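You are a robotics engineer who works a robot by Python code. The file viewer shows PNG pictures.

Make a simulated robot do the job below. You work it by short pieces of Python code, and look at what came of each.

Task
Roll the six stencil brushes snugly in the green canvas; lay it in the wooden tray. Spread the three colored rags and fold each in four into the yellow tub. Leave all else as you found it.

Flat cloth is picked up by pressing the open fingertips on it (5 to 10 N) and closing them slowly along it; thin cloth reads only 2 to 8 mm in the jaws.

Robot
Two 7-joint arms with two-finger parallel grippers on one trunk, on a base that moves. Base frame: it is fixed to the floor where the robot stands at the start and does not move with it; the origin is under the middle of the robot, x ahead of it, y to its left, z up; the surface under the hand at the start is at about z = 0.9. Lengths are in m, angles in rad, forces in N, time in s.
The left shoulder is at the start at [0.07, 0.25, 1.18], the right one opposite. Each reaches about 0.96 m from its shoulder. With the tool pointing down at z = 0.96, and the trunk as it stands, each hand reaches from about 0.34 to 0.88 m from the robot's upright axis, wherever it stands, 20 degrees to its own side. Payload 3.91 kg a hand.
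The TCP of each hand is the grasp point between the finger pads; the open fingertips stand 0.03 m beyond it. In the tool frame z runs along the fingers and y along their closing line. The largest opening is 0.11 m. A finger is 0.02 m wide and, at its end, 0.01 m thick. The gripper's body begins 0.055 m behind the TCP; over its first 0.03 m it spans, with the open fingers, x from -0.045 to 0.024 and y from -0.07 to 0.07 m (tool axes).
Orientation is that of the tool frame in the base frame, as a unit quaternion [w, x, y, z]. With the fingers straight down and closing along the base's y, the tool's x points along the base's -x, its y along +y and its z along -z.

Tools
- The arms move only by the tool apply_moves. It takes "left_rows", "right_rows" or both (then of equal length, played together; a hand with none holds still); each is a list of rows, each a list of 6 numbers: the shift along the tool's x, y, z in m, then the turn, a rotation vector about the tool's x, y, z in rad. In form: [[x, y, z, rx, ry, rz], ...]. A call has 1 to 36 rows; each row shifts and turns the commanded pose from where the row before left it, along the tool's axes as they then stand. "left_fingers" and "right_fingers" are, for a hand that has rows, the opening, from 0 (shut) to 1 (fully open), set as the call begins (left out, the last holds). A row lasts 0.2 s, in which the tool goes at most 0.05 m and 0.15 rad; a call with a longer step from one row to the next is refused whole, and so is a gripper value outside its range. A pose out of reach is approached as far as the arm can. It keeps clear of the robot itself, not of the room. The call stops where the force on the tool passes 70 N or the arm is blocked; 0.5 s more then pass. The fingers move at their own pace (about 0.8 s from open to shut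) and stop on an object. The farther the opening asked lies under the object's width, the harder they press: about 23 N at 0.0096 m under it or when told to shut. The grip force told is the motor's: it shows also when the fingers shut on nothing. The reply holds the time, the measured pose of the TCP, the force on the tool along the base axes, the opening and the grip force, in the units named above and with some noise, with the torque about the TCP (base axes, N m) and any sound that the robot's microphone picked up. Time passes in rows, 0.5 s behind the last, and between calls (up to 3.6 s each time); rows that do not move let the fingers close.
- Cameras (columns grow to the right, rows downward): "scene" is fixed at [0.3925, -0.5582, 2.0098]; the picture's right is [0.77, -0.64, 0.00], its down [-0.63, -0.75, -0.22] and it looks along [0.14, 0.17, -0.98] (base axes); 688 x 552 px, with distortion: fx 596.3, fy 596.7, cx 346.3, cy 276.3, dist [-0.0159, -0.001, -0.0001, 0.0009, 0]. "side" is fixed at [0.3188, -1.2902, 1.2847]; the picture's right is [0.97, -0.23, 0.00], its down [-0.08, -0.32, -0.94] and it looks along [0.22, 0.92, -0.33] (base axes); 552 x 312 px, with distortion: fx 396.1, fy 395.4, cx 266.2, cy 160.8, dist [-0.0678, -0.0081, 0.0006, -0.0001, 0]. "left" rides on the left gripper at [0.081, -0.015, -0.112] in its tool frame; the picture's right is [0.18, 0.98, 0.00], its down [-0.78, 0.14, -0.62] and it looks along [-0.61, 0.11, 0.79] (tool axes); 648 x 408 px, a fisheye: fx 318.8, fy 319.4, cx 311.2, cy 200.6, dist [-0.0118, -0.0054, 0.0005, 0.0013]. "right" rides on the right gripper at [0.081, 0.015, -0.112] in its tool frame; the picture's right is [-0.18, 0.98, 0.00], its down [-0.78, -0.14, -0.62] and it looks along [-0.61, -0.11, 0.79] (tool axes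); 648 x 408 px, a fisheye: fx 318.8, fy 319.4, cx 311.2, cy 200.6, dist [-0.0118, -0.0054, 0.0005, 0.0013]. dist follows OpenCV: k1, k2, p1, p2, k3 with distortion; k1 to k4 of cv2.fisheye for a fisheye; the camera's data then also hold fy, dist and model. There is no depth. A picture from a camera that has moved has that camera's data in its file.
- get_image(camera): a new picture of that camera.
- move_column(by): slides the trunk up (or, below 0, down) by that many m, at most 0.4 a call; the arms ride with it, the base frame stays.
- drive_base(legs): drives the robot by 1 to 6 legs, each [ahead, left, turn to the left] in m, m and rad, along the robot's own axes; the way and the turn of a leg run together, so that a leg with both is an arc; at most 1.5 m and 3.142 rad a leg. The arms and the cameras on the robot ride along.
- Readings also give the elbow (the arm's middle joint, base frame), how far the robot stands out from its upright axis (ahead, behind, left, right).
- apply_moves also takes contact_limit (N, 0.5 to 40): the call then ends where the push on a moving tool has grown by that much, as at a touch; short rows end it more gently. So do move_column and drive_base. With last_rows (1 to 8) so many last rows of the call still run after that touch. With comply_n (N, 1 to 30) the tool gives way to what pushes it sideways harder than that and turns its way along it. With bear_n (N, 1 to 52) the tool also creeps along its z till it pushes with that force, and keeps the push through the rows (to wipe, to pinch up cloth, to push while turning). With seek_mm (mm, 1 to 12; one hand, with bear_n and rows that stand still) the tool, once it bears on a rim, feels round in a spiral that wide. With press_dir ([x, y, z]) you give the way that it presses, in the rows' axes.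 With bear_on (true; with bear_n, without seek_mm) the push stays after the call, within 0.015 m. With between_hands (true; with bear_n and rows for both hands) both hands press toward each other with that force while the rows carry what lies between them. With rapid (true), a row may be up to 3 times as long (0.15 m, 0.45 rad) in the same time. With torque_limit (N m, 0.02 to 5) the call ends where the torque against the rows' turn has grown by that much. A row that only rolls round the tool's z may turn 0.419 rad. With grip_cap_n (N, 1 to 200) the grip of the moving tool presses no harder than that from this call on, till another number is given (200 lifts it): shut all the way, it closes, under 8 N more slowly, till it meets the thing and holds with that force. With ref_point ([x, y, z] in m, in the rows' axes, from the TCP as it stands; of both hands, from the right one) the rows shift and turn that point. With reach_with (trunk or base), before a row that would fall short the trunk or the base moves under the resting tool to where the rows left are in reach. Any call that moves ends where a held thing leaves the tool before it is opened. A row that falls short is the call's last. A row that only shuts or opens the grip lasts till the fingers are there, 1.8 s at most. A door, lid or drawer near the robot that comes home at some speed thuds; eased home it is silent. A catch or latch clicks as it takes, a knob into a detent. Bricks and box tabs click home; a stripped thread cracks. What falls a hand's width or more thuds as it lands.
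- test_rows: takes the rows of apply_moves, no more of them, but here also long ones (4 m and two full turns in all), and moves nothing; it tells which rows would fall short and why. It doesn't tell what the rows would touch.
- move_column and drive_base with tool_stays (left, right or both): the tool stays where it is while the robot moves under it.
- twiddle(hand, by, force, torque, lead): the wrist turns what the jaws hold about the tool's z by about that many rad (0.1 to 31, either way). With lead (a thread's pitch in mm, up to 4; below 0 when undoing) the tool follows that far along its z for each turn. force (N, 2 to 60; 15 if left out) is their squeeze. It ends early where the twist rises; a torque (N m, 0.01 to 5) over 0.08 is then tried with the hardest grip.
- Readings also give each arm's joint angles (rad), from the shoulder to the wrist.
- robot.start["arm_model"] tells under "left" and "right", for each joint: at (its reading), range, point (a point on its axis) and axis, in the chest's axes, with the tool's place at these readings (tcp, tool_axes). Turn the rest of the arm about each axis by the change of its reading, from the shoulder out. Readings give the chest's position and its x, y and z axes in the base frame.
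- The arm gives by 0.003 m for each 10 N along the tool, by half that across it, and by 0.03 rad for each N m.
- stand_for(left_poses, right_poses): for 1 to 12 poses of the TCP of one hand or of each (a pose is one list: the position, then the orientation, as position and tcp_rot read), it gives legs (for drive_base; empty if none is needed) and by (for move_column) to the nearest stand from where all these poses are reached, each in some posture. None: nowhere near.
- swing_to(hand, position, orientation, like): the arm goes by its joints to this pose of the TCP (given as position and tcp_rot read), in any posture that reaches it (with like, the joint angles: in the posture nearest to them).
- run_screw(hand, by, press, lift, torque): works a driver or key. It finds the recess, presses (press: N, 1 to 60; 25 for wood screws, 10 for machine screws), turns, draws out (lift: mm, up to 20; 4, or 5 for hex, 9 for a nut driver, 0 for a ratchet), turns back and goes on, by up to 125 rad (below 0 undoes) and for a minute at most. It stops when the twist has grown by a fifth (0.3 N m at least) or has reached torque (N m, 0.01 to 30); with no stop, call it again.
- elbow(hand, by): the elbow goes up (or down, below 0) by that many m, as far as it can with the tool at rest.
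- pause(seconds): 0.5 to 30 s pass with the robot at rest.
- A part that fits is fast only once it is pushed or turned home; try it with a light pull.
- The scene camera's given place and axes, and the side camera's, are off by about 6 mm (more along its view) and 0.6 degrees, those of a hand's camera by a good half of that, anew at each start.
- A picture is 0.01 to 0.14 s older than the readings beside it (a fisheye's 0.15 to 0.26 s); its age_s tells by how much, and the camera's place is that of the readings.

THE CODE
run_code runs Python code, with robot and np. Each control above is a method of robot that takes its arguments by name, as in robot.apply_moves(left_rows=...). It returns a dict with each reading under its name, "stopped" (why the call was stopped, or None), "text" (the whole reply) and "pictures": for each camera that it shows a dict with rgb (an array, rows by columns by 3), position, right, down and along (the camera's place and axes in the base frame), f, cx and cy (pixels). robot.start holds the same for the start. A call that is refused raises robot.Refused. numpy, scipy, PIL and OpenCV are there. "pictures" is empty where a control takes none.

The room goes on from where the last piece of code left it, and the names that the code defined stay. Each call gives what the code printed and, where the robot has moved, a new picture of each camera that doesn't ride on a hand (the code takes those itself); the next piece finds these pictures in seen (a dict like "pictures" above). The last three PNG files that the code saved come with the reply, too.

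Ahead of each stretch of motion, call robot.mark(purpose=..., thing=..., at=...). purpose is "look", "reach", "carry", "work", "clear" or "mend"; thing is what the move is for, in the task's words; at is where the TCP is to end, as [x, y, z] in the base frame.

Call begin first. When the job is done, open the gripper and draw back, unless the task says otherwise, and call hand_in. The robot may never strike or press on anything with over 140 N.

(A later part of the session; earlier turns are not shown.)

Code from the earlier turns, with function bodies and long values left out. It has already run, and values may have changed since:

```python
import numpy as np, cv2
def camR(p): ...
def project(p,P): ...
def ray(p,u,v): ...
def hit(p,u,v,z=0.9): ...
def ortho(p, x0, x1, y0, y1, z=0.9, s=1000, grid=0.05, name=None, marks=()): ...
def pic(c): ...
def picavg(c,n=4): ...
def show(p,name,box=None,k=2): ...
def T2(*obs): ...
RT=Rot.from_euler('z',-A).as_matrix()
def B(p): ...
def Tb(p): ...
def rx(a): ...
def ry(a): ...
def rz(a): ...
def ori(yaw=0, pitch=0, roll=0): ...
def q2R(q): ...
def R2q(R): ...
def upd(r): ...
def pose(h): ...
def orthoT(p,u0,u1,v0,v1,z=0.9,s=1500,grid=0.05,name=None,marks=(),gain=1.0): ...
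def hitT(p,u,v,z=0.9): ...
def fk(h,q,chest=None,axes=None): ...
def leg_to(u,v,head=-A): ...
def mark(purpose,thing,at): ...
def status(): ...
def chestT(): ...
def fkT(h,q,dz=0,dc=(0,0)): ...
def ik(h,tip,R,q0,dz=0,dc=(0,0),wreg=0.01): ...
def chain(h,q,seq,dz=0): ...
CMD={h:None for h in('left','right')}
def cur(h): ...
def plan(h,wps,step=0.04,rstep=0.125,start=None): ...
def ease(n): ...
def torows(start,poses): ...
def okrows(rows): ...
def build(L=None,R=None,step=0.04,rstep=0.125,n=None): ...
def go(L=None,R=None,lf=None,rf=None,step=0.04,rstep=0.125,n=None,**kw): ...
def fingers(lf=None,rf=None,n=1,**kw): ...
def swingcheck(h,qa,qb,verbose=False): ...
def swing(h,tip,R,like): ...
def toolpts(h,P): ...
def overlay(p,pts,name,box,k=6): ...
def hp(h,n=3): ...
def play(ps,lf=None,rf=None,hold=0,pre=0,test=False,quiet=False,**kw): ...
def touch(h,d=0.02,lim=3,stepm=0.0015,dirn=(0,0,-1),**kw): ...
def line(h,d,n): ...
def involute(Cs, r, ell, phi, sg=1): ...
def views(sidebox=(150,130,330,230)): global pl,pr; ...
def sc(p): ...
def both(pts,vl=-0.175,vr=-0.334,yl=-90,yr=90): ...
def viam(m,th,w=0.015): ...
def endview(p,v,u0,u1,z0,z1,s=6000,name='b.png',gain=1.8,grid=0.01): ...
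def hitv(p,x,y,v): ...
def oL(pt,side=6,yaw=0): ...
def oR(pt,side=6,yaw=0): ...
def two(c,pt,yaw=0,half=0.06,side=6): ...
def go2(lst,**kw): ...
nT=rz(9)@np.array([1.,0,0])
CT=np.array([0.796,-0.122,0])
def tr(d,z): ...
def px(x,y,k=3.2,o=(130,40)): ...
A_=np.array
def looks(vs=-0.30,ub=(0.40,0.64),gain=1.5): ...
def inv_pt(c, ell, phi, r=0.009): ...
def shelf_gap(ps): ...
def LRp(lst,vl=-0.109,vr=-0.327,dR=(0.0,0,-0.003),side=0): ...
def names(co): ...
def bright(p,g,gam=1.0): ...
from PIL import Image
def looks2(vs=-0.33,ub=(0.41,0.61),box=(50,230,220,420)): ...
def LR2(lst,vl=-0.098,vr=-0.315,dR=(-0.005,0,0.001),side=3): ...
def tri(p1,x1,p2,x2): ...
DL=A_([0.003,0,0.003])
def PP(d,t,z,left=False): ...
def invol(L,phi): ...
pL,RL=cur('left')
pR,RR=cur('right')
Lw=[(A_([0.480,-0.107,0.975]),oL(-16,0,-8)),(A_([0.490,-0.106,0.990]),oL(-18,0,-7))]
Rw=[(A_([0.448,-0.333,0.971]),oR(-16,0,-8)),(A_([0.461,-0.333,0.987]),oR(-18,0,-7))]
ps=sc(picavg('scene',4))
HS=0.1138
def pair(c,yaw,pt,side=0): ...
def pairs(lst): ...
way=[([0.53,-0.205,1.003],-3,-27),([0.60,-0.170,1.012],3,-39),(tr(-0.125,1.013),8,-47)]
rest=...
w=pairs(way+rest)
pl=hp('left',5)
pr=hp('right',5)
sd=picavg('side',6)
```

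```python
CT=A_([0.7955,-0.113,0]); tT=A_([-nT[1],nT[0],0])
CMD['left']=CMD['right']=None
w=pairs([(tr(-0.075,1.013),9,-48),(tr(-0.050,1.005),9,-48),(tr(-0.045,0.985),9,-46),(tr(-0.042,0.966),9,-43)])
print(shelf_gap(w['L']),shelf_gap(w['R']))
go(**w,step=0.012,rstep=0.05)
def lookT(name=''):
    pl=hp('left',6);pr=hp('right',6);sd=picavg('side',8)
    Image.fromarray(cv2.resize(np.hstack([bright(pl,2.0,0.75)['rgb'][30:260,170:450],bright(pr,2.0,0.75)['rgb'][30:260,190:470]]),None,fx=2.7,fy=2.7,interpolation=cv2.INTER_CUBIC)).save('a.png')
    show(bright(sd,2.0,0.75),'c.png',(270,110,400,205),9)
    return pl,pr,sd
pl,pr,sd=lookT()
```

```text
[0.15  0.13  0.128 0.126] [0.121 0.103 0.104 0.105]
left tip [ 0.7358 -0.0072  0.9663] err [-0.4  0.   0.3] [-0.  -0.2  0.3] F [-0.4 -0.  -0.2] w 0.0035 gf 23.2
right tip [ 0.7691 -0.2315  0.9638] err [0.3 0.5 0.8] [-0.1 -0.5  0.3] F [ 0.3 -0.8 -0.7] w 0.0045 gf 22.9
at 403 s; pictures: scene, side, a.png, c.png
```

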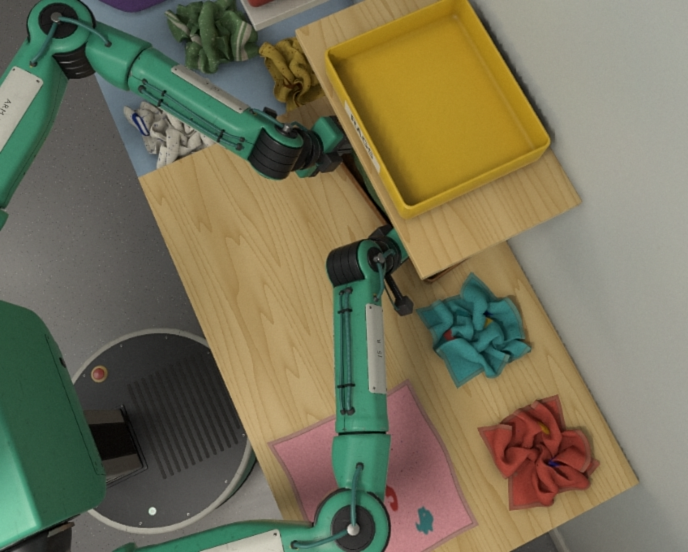

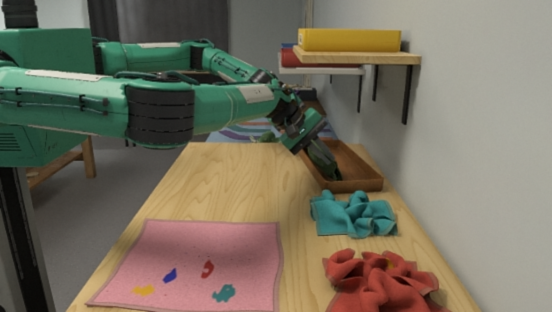

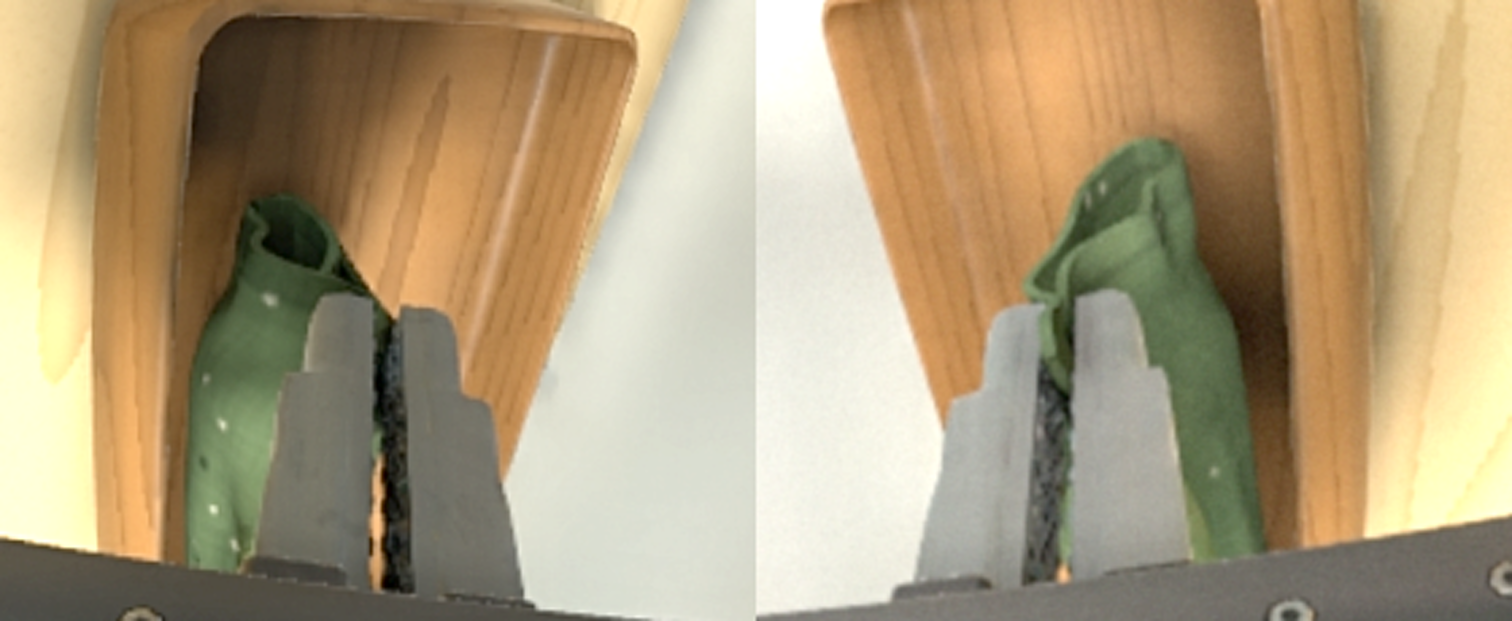

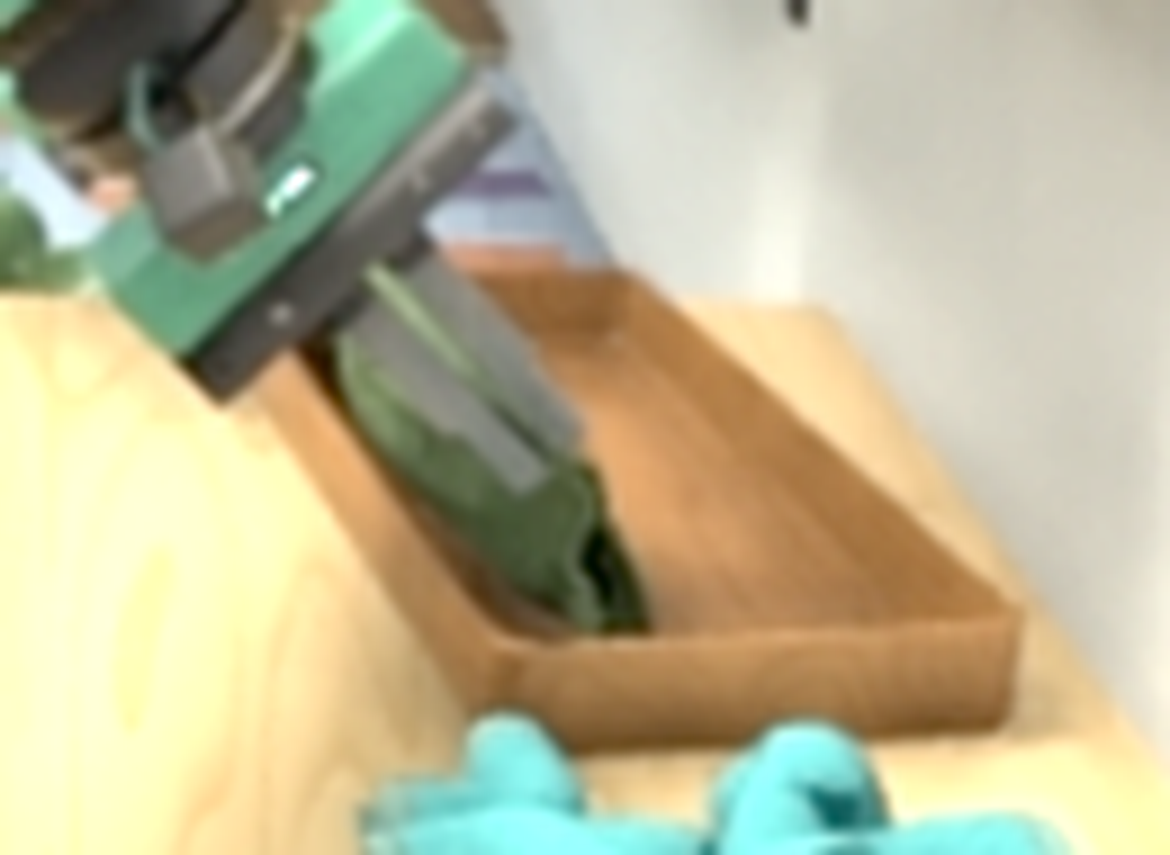

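```python
CMD['left']=CMD['right']=None
w=pairs([(tr(-0.036,0.960),9,-42),(tr(-0.018,0.955),9,-39),(tr(0.002,0.947),9,-35),(tr(0.017,0.936),9,-30),(tr(0.024,0.926),9,-25)])
print(shelf_gap(w['L']),shelf_gap(w['R']))
go(**w,step=0.009,rstep=0.06)
pl,pr,sd=lookT()
```

```text
[0.122 0.102 0.085 0.08  0.082] [0.103 0.089 0.083 0.083 0.085]
left tip [0.8015 0.0028 0.926 ] err [ 0.1 -0.3 -0. ] [ 0.1  0.2 -0.4] F [-0.1 -0.4  1. ] w 0.0035 gf 22.5
right tip [ 0.8337 -0.2217  0.9225] err [-0.3 -0.1 -0.5] [ 0.2  0.4 -0.1] F [-0.2  0.4  1.2] w 0.0045 gf 22.8
at 405 s; pictures: scene, side, a.png, c.png
```

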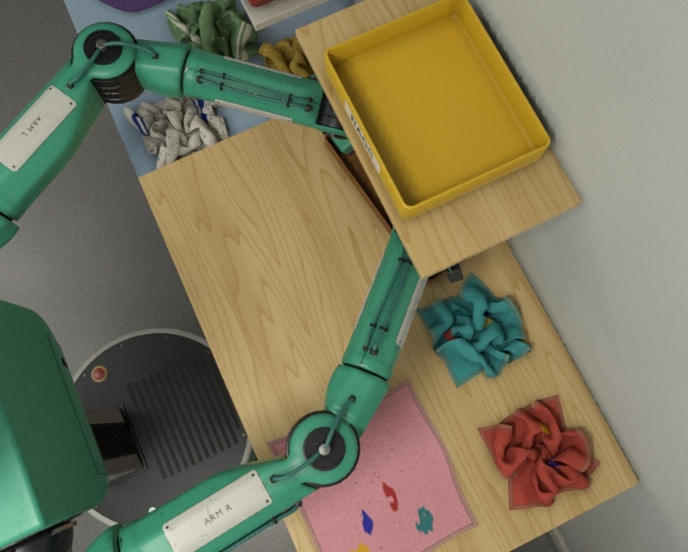

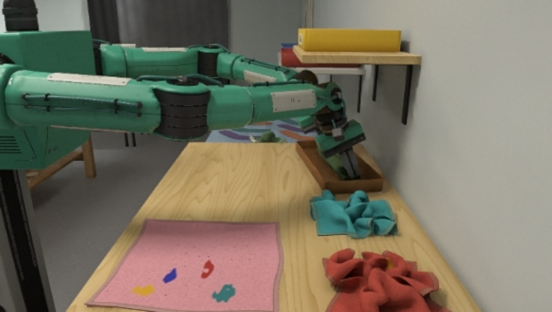

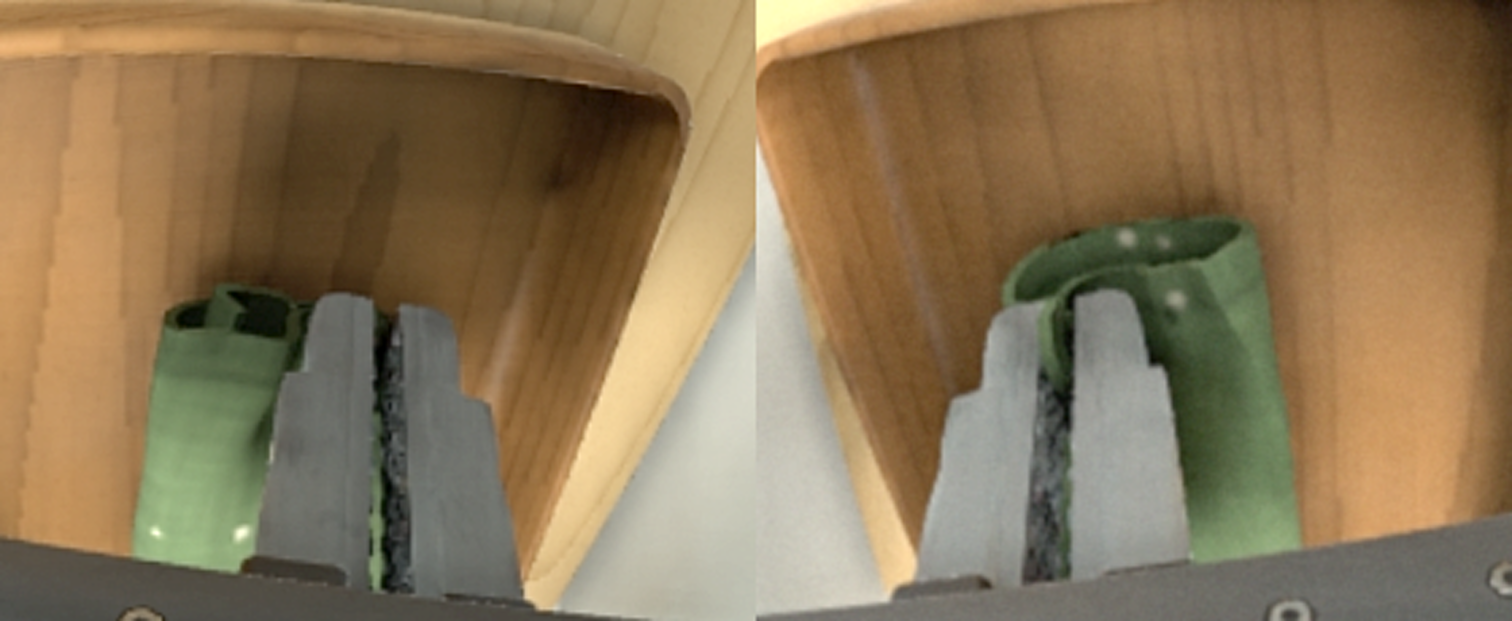

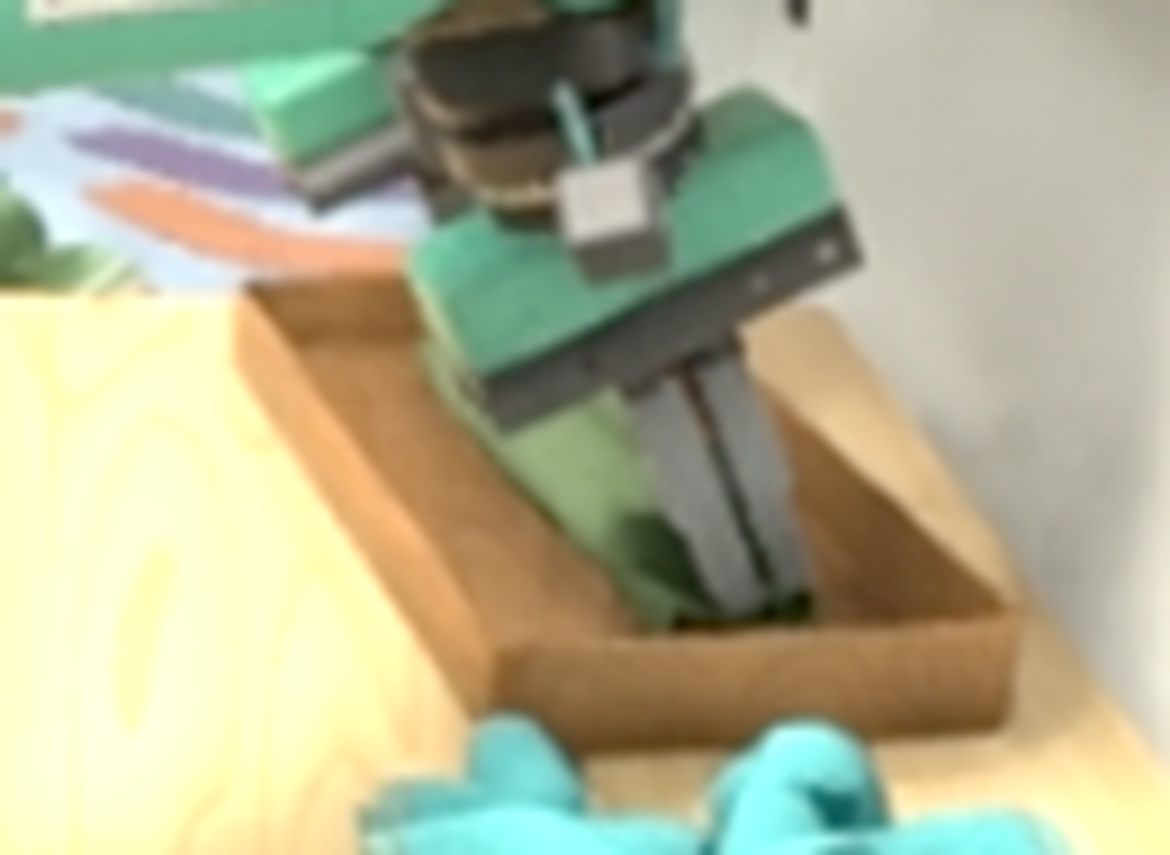

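```python
orthoT(pl,0.72,0.88,-0.12,0.06,0.92,5000,0.01,'a.png',gain=2.0)
orthoT(pr,0.74,0.90,-0.29,-0.11,0.917,5000,0.01,'b.png',gain=2.0)
Image.fromarray(np.hstack([bright(pl,2.0,0.75)['rgb'],bright(pr,2.0,0.75)['rgb']])).save('c.png')
print(Tb(pl['position']),Tb(pr['position']))
```

```text
[0.71659751 0.07160239 1.049     ] [ 0.77452163 -0.31253009  1.0453    ]
at 405 s; pictures: a.png, b.png, c.png
```

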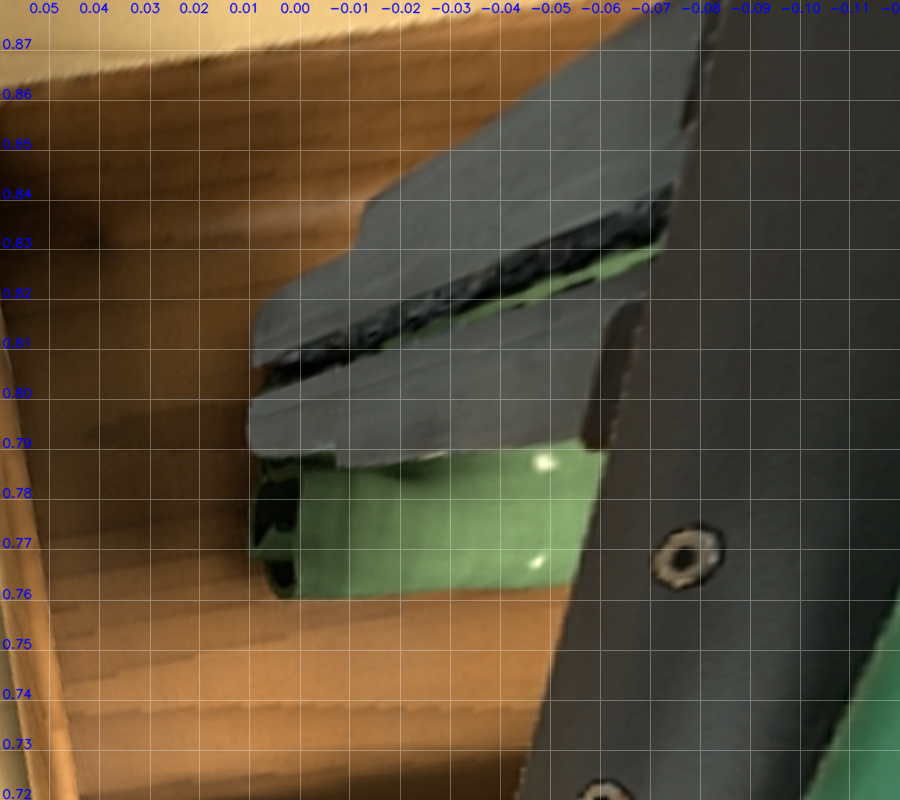

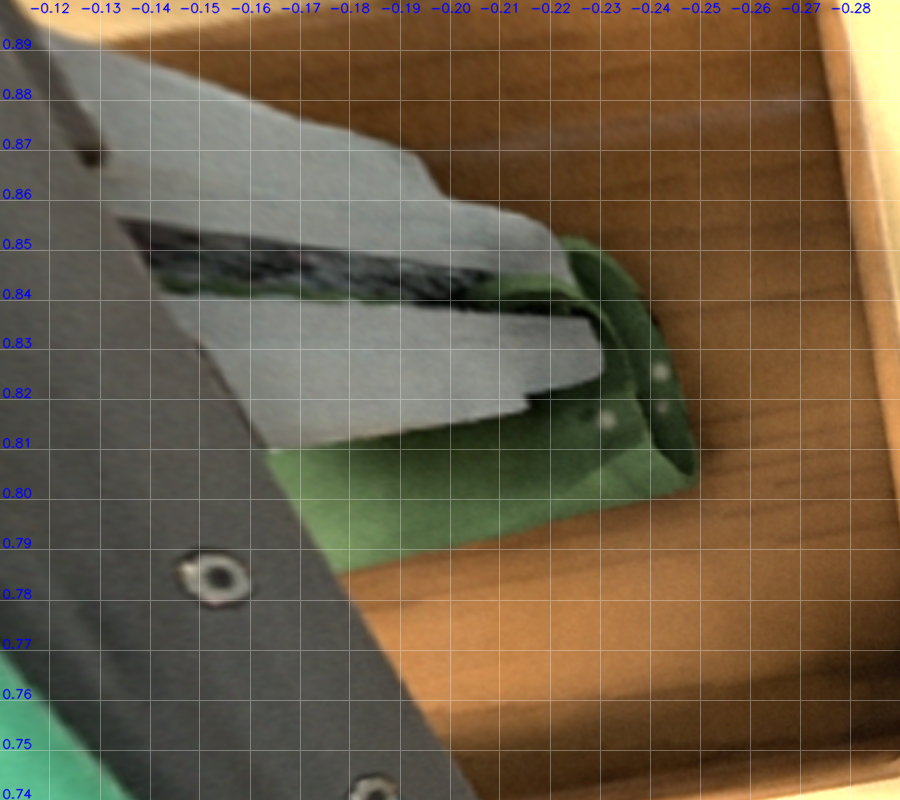

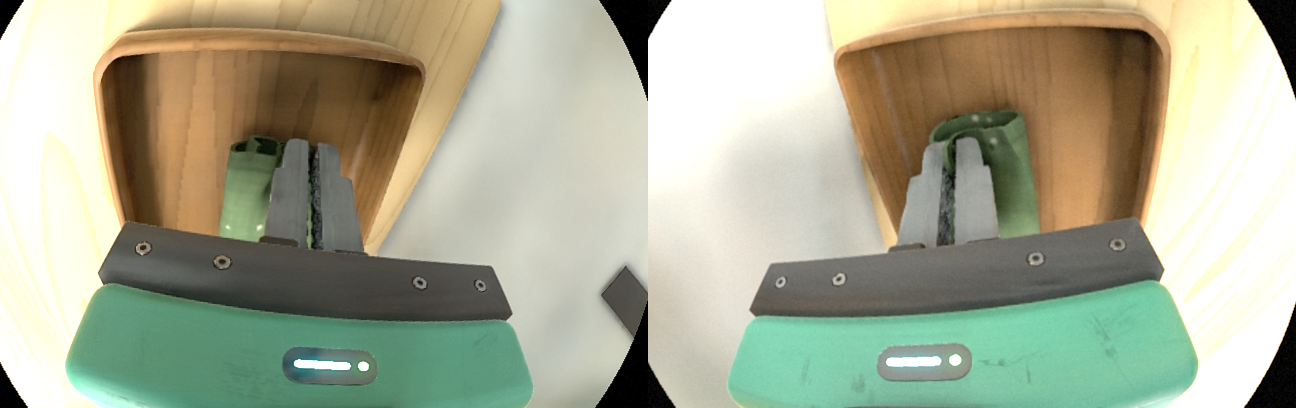

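```python
CMD['left']=CMD['right']=None
def pair2(c,yaw,pt,hs,side=0):
    c=A_(c);a=np.radians(yaw);t=A_([-np.sin(a),np.cos(a),0])
    return (c+t*hs,oL(pt,side,yaw)),(c-t*hs-DL,oR(pt,side,yaw))
lst=[(tr(0.026,0.929),9,-26,HS+0.002),(tr(0.018,0.948),9,-33,HS+0.006),(tr(0.002,0.970),9,-42,HS+0.008),(tr(-0.03,0.992),9,-45,HS+0.008)]
P=[pair2(*x) for x in lst];w=dict(L=[p[0] for p in P],R=[p[1] for p in P])
print(shelf_gap(w['L']),shelf_gap(w['R']))
mark('clear','green canvas roll',tr(-0.05,1.013)+[0.018,-0.12,0])
go(**w,lf=0.014,rf=0.014,pre=2,step=0.011,rstep=0.07)
pl,pr,sd=lookT()
Image.fromarray(np.hstack([bright(pl,2.0,0.75)['rgb'],bright(pr,2.0,0.75)['rgb']])).save('b.png')
```

```text
[0.08  0.075 0.09  0.109] [0.083 0.077 0.078 0.084]
left tip [0.7467 0.0026 0.9916] err [-0.1 -0.  -0.4] [0.  0.2 0.1] F [-0.1  0.3  0.1] w 0.0136 gf 0.1
right tip [ 0.7824 -0.2375  0.9886] err [ 0.4  0.5 -0.4] [-0.2  0.1  0.2] F [ 0.3 -1.6 -0.3] w 0.0144 gf 0.0
at 412 s; pictures: scene, side, a.png, c.png, b.png
```

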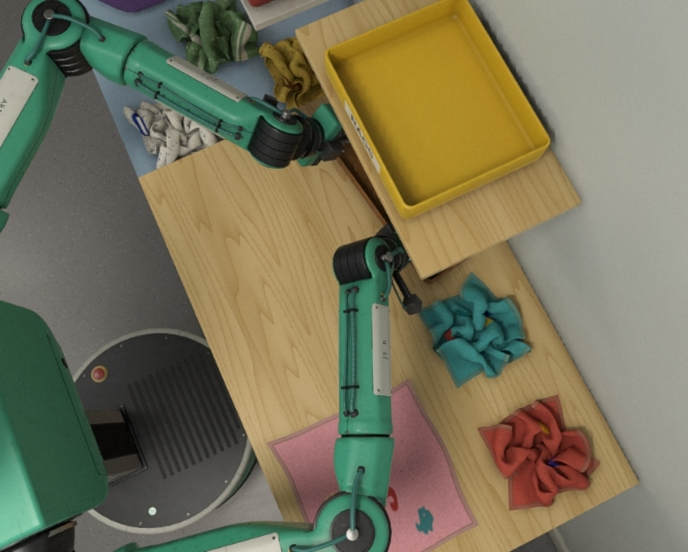

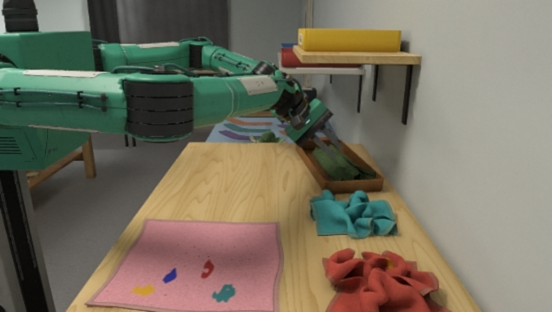

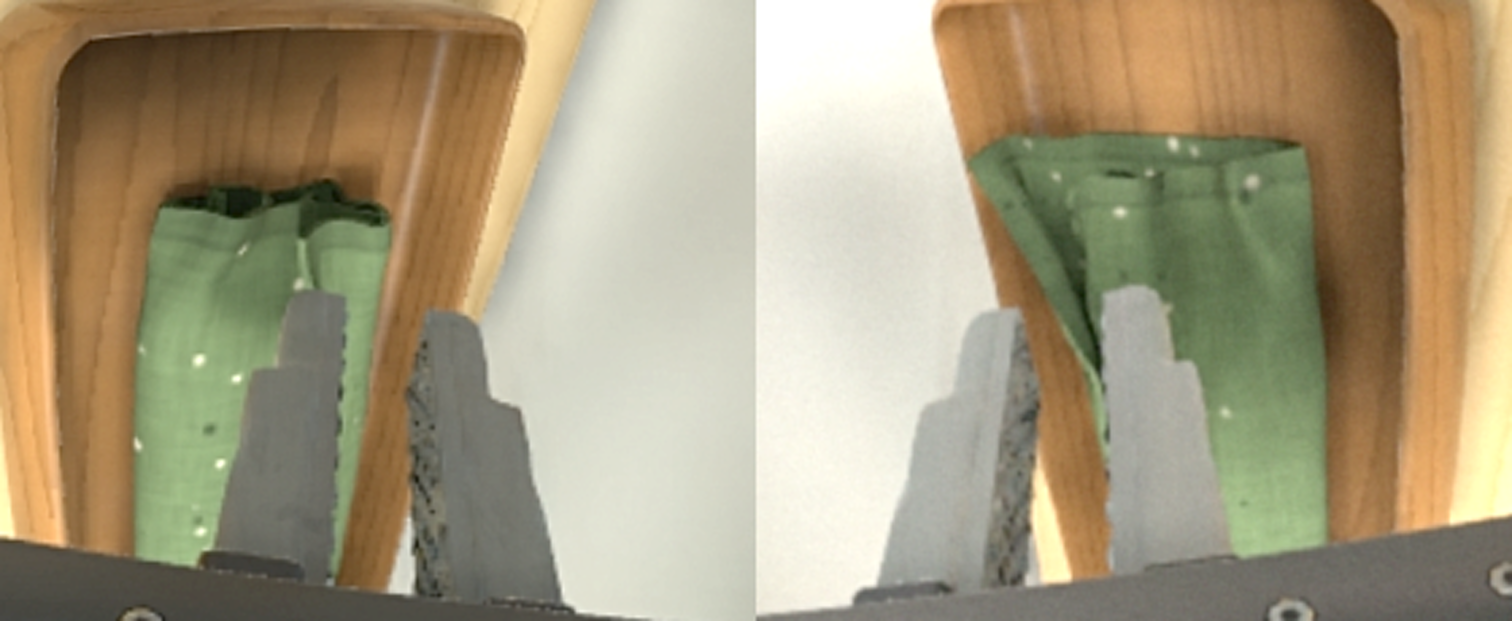

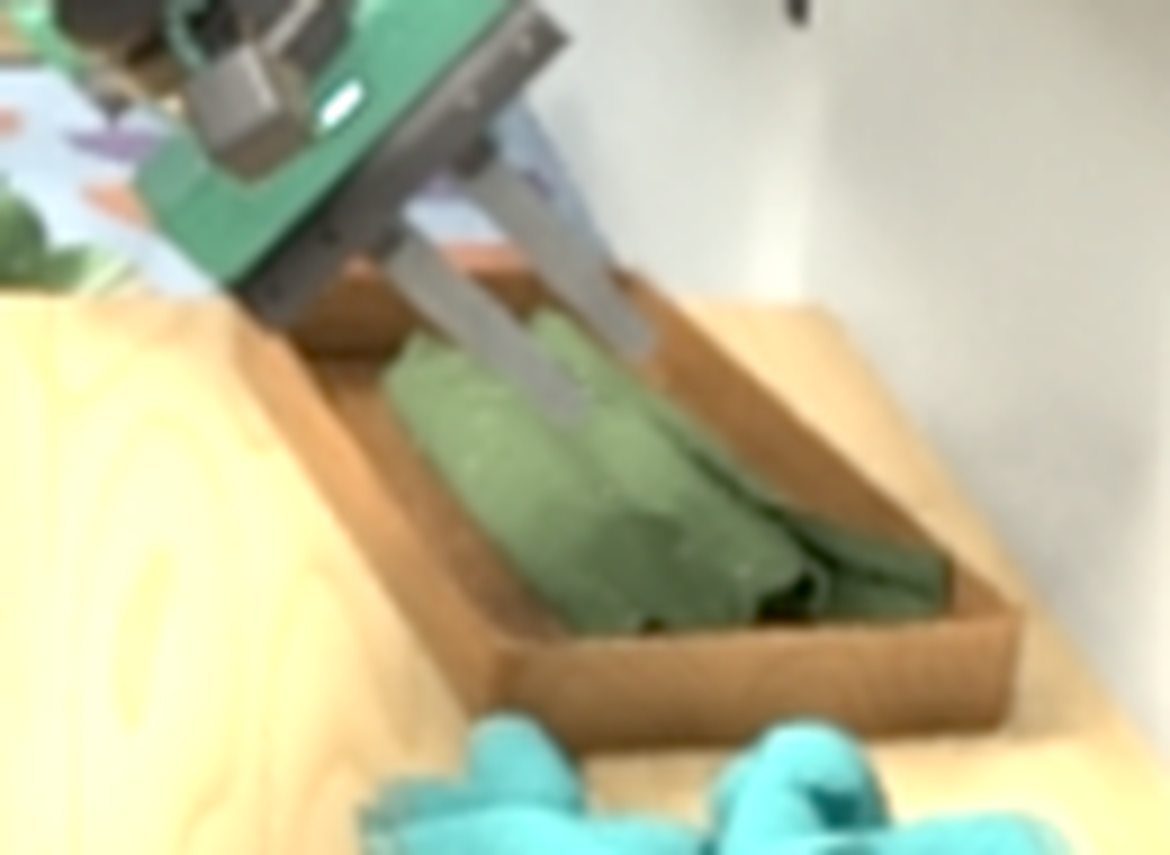

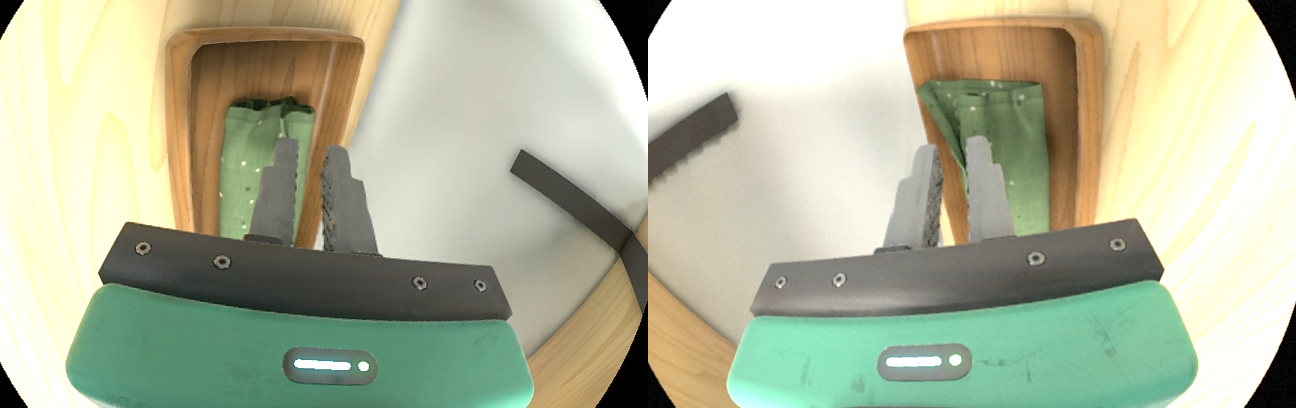

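```python
def trview(p,t0,t1,z,name,s=5000,gain=2.0,d0=-0.08,d1=0.08,left=True):
    # picture in tray coordinates: d up, t to the left
    Wd=int((t1-t0)*s);H=int((d1-d0)*s)
    T,D=np.meshgrid(t1-(np.arange(Wd)+.5)/s,d1-(np.arange(H)+.5)/s)
    P=CT[None]+D.ravel()[:,None]*nT[None]+T.ravel()[:,None]*tT[None]+A_([0,0,z])[None]-(0 if left else DL)
    uv=project(p,P@RT.T).astype(np.float32).reshape(H,Wd,2)
    im=cv2.remap(bright(p,gain,0.8)['rgb'],uv[...,0],uv[...,1],cv2.INTER_CUBIC);ov=im.copy()
    for t in np.arange(np.ceil(t0/0.02),t1/0.02)*0.02:
        c=int((t1-t)*s);cv2.line(ov,(c,0),(c,H),(255,255,255),1)
    for d in np.arange(np.ceil(d0/0.01),d1/0.01)*0.01:
        r=int((d1-d)*s);cv2.line(ov,(0,r),(Wd,r),(255,255,255),1)
    im=cv2.addWeighted(ov,.3,im,.7,0)
    for t in np.arange(np.ceil(t0/0.02),t1/0.02)*0.02: cv2.putText(im,f'{t:.2f}',(int((t1-t)*s)-18,12),0,.45,(0,0,255),1,cv2.LINE_AA)
    for d in np.arange(np.ceil(d0/0.01),d1/0.01)*0.01: cv2.putText(im,f'{d:.2f}',(2,int((d1-d)*s)-2),0,.45,(0,0,255),1,cv2.LINE_AA)
    if name: Image.fromarray(im).save(name)
    return im
def trboth(pl,pr,z=0.92,name='a.png'):
    Image.fromarray(np.hstack([trview(pl,0.0,0.16,z,None,4600),trview(pr,-0.16,0.0,z,None,4600,left=False)])).save(name)
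trboth(pl,pr)
show(bright(pl,2.0,0.75),'b.png',(200,80,340,200),8)
show(bright(pr,2.0,0.75),'c.png',(255,65,415,200),8)
print(Tb(pl['position']),Tb(pr['position']))
```

```text
[0.62438651 0.06510773 1.0821    ] [ 0.68548877 -0.33410949  1.079     ]
at 412 s; pictures: a.png, b.png, c.png
```

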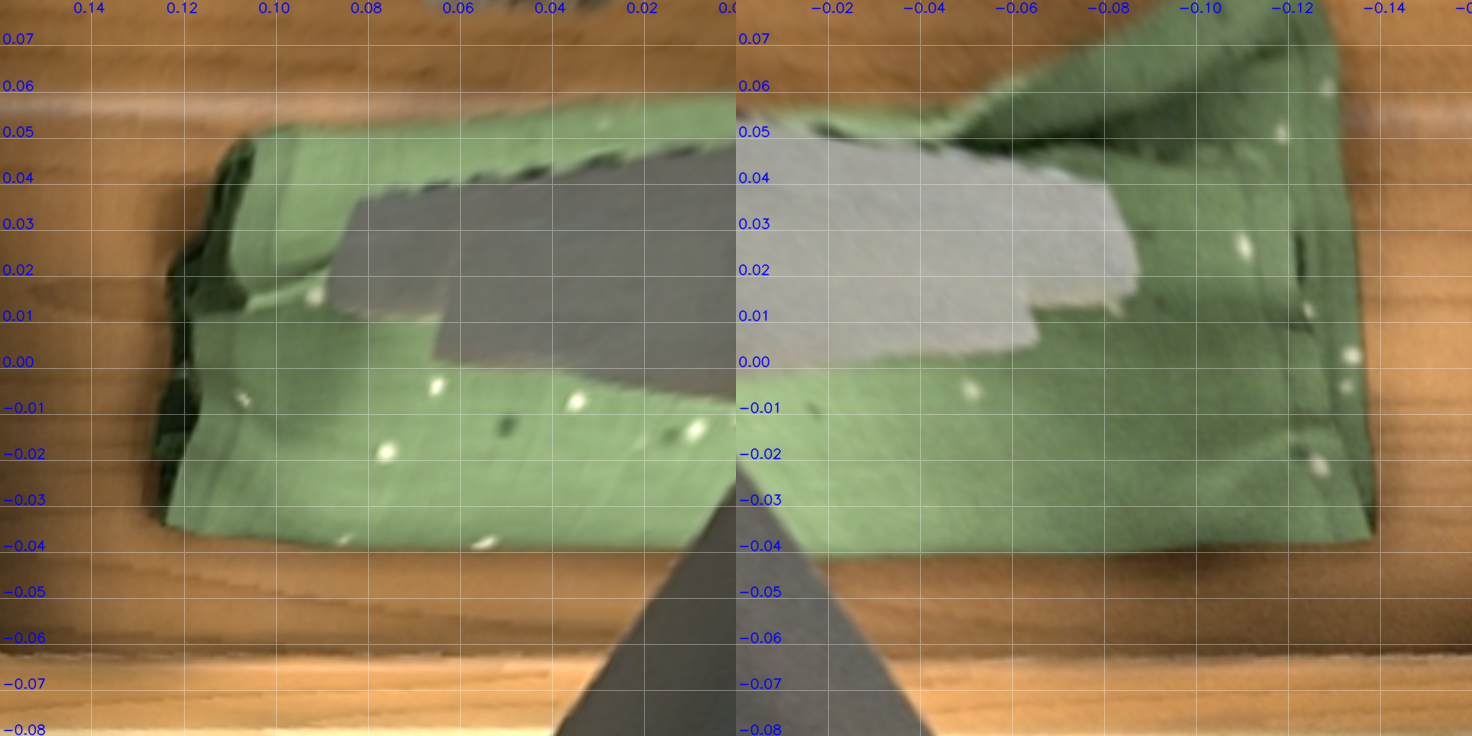

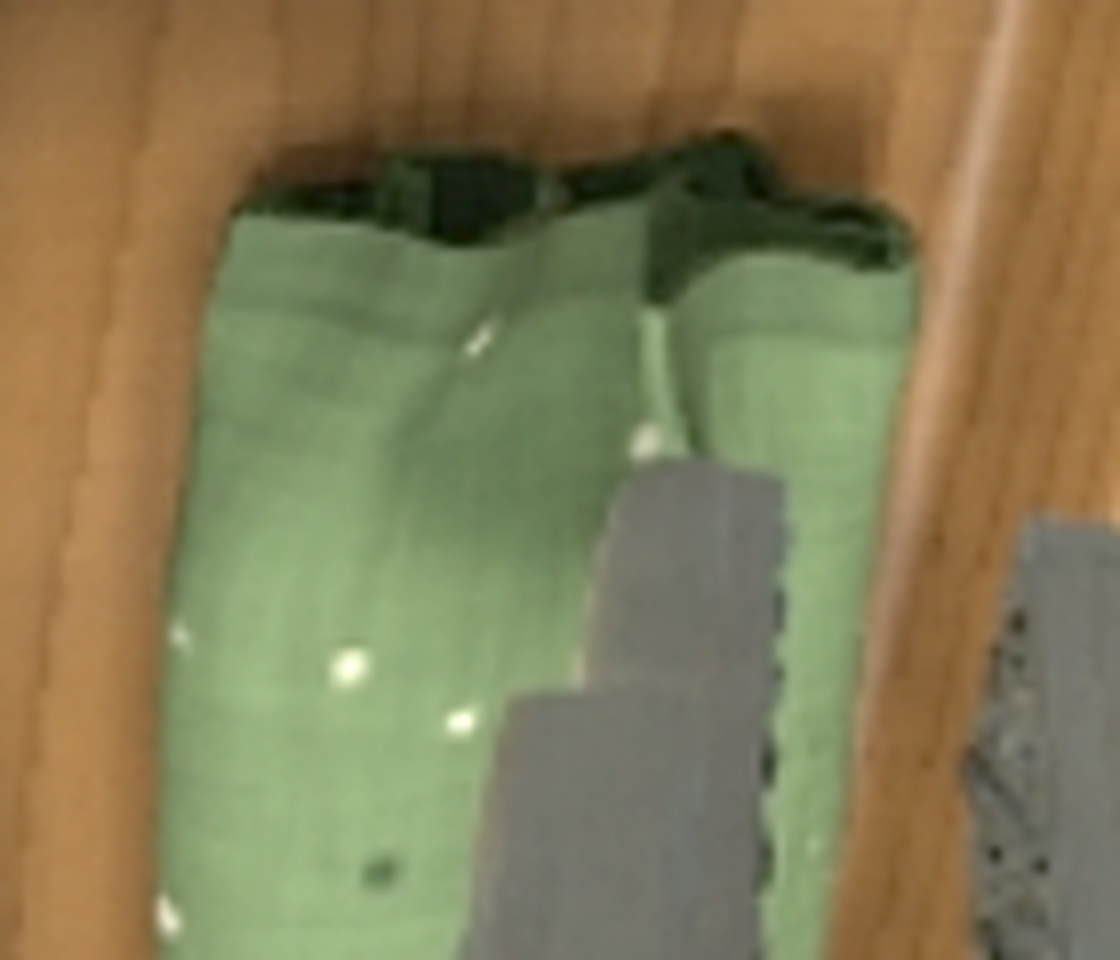

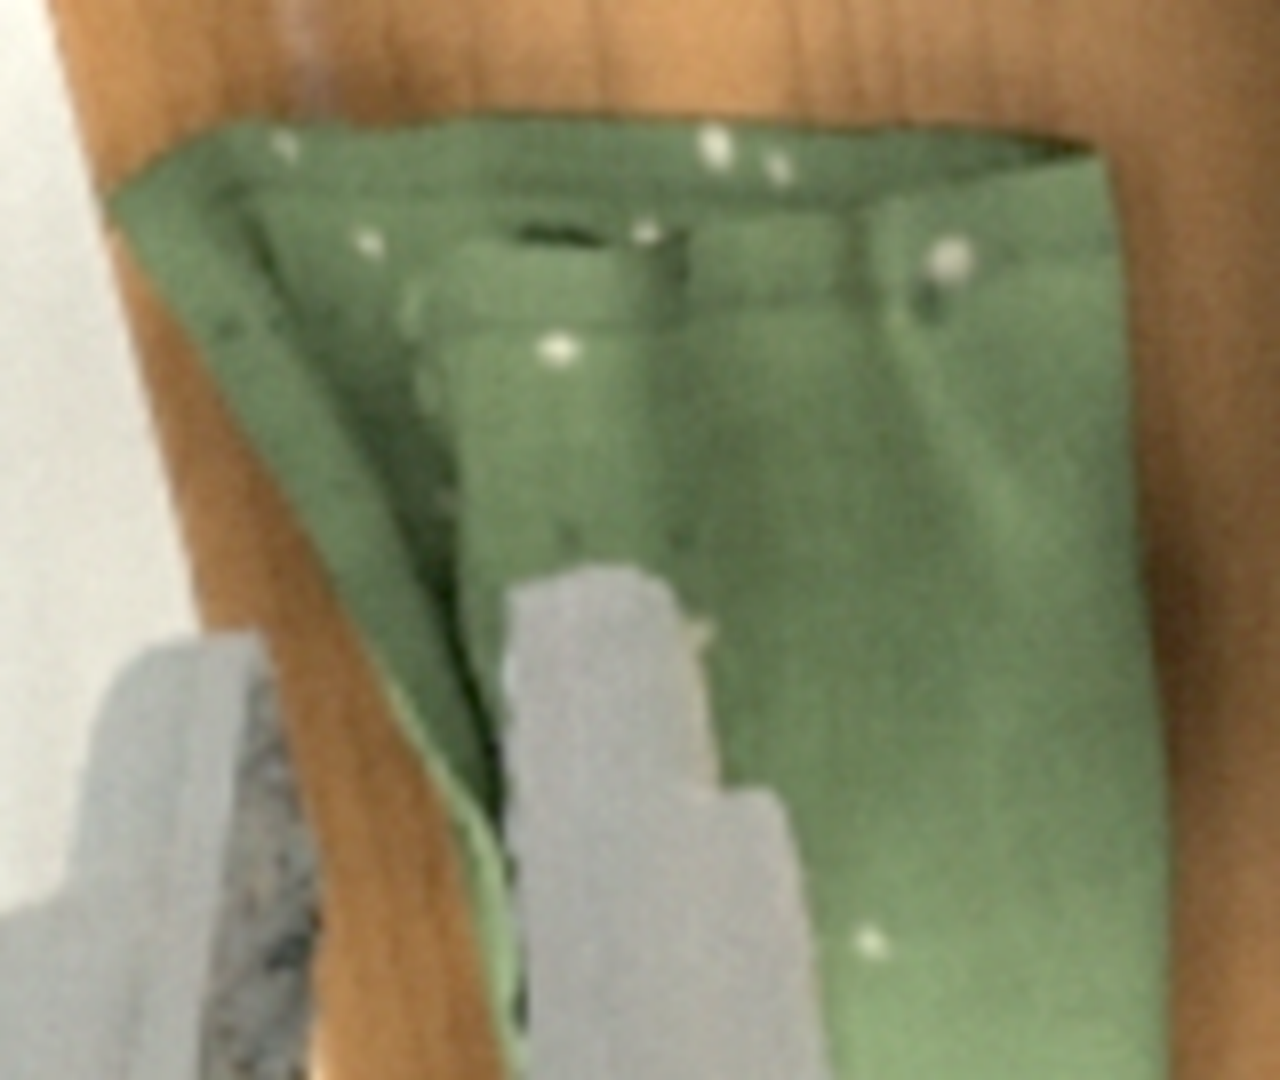

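```python
def TP(d,t,z,left=True): return CT+nT*d+tT*t+[0,0,z]-(0 if left else DL)
def Tc(p,left=True):
    q=A_(p)+(0 if left else DL)-CT; return A_([q@nT,q@tT,q[2]])
def tw(lst,tl,tr_,side=0,dr=0.0):
    return dict(L=[(TP(d,tl,z),oL(pt,side,9)) for d,z,pt in lst],R=[(TP(d+dr,tr_,z,False),oR(pt,side,9)) for d,z,pt in lst])
CMD['left']=CMD['right']=None
full=[(-0.029,0.965,-39),(-0.029,0.942,-28),(-0.030,0.927,-17),(-0.030,0.914,-9),(-0.005,0.935,-26),(0.015,0.952,-37),(0.03,0.955,-39),(0.017,0.93,-34),(0.03,0.916,-33),(0.05,0.916,-33)]
w=tw(full,0.118,-0.121);print(shelf_gap(w['L']),shelf_gap(w['R']))
go(**w,step=0.02,test=True)
mark('mend','green canvas roll',TP(-0.035,-0.121,0.944,False))
go(**tw(full[:2],0.118,-0.121),lf=0.032,rf=0.032,step=0.015,rstep=0.08)
pl,pr,sd=lookT()
trboth(pl,pr,0.915,'b.png')
print(Tc(Tb(pl['position'])),Tc(Tb(pr['position']),False))
```

```text
[0.102 0.081 0.07  0.076 0.075 0.083 0.082 0.095 0.106 0.106] [0.084 0.074 0.073 0.079 0.077 0.082 0.084 0.098 0.109 0.109]
every row is in reach
left tip [ 7.484e-01 -5.000e-04  9.424e-01] err [-0.   0.5  0.4] [-0.1 -0.2  0.1] F [-0.4 -0.1  0.5] w 0.0317 gf 0.0
right tip [ 0.7822 -0.2376  0.9394] err [-0.6 -0.6  0.4] [-0.2 -0.2  0.3] F [ 0.1 -0.8 -0.3] w 0.0323 gf 0.0
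[-0.10941364  0.19971057  1.0606    ] [-0.10953623 -0.20170033  1.0607    ]
at 414 s; pictures: scene, side, a.png, c.png, b.png
```

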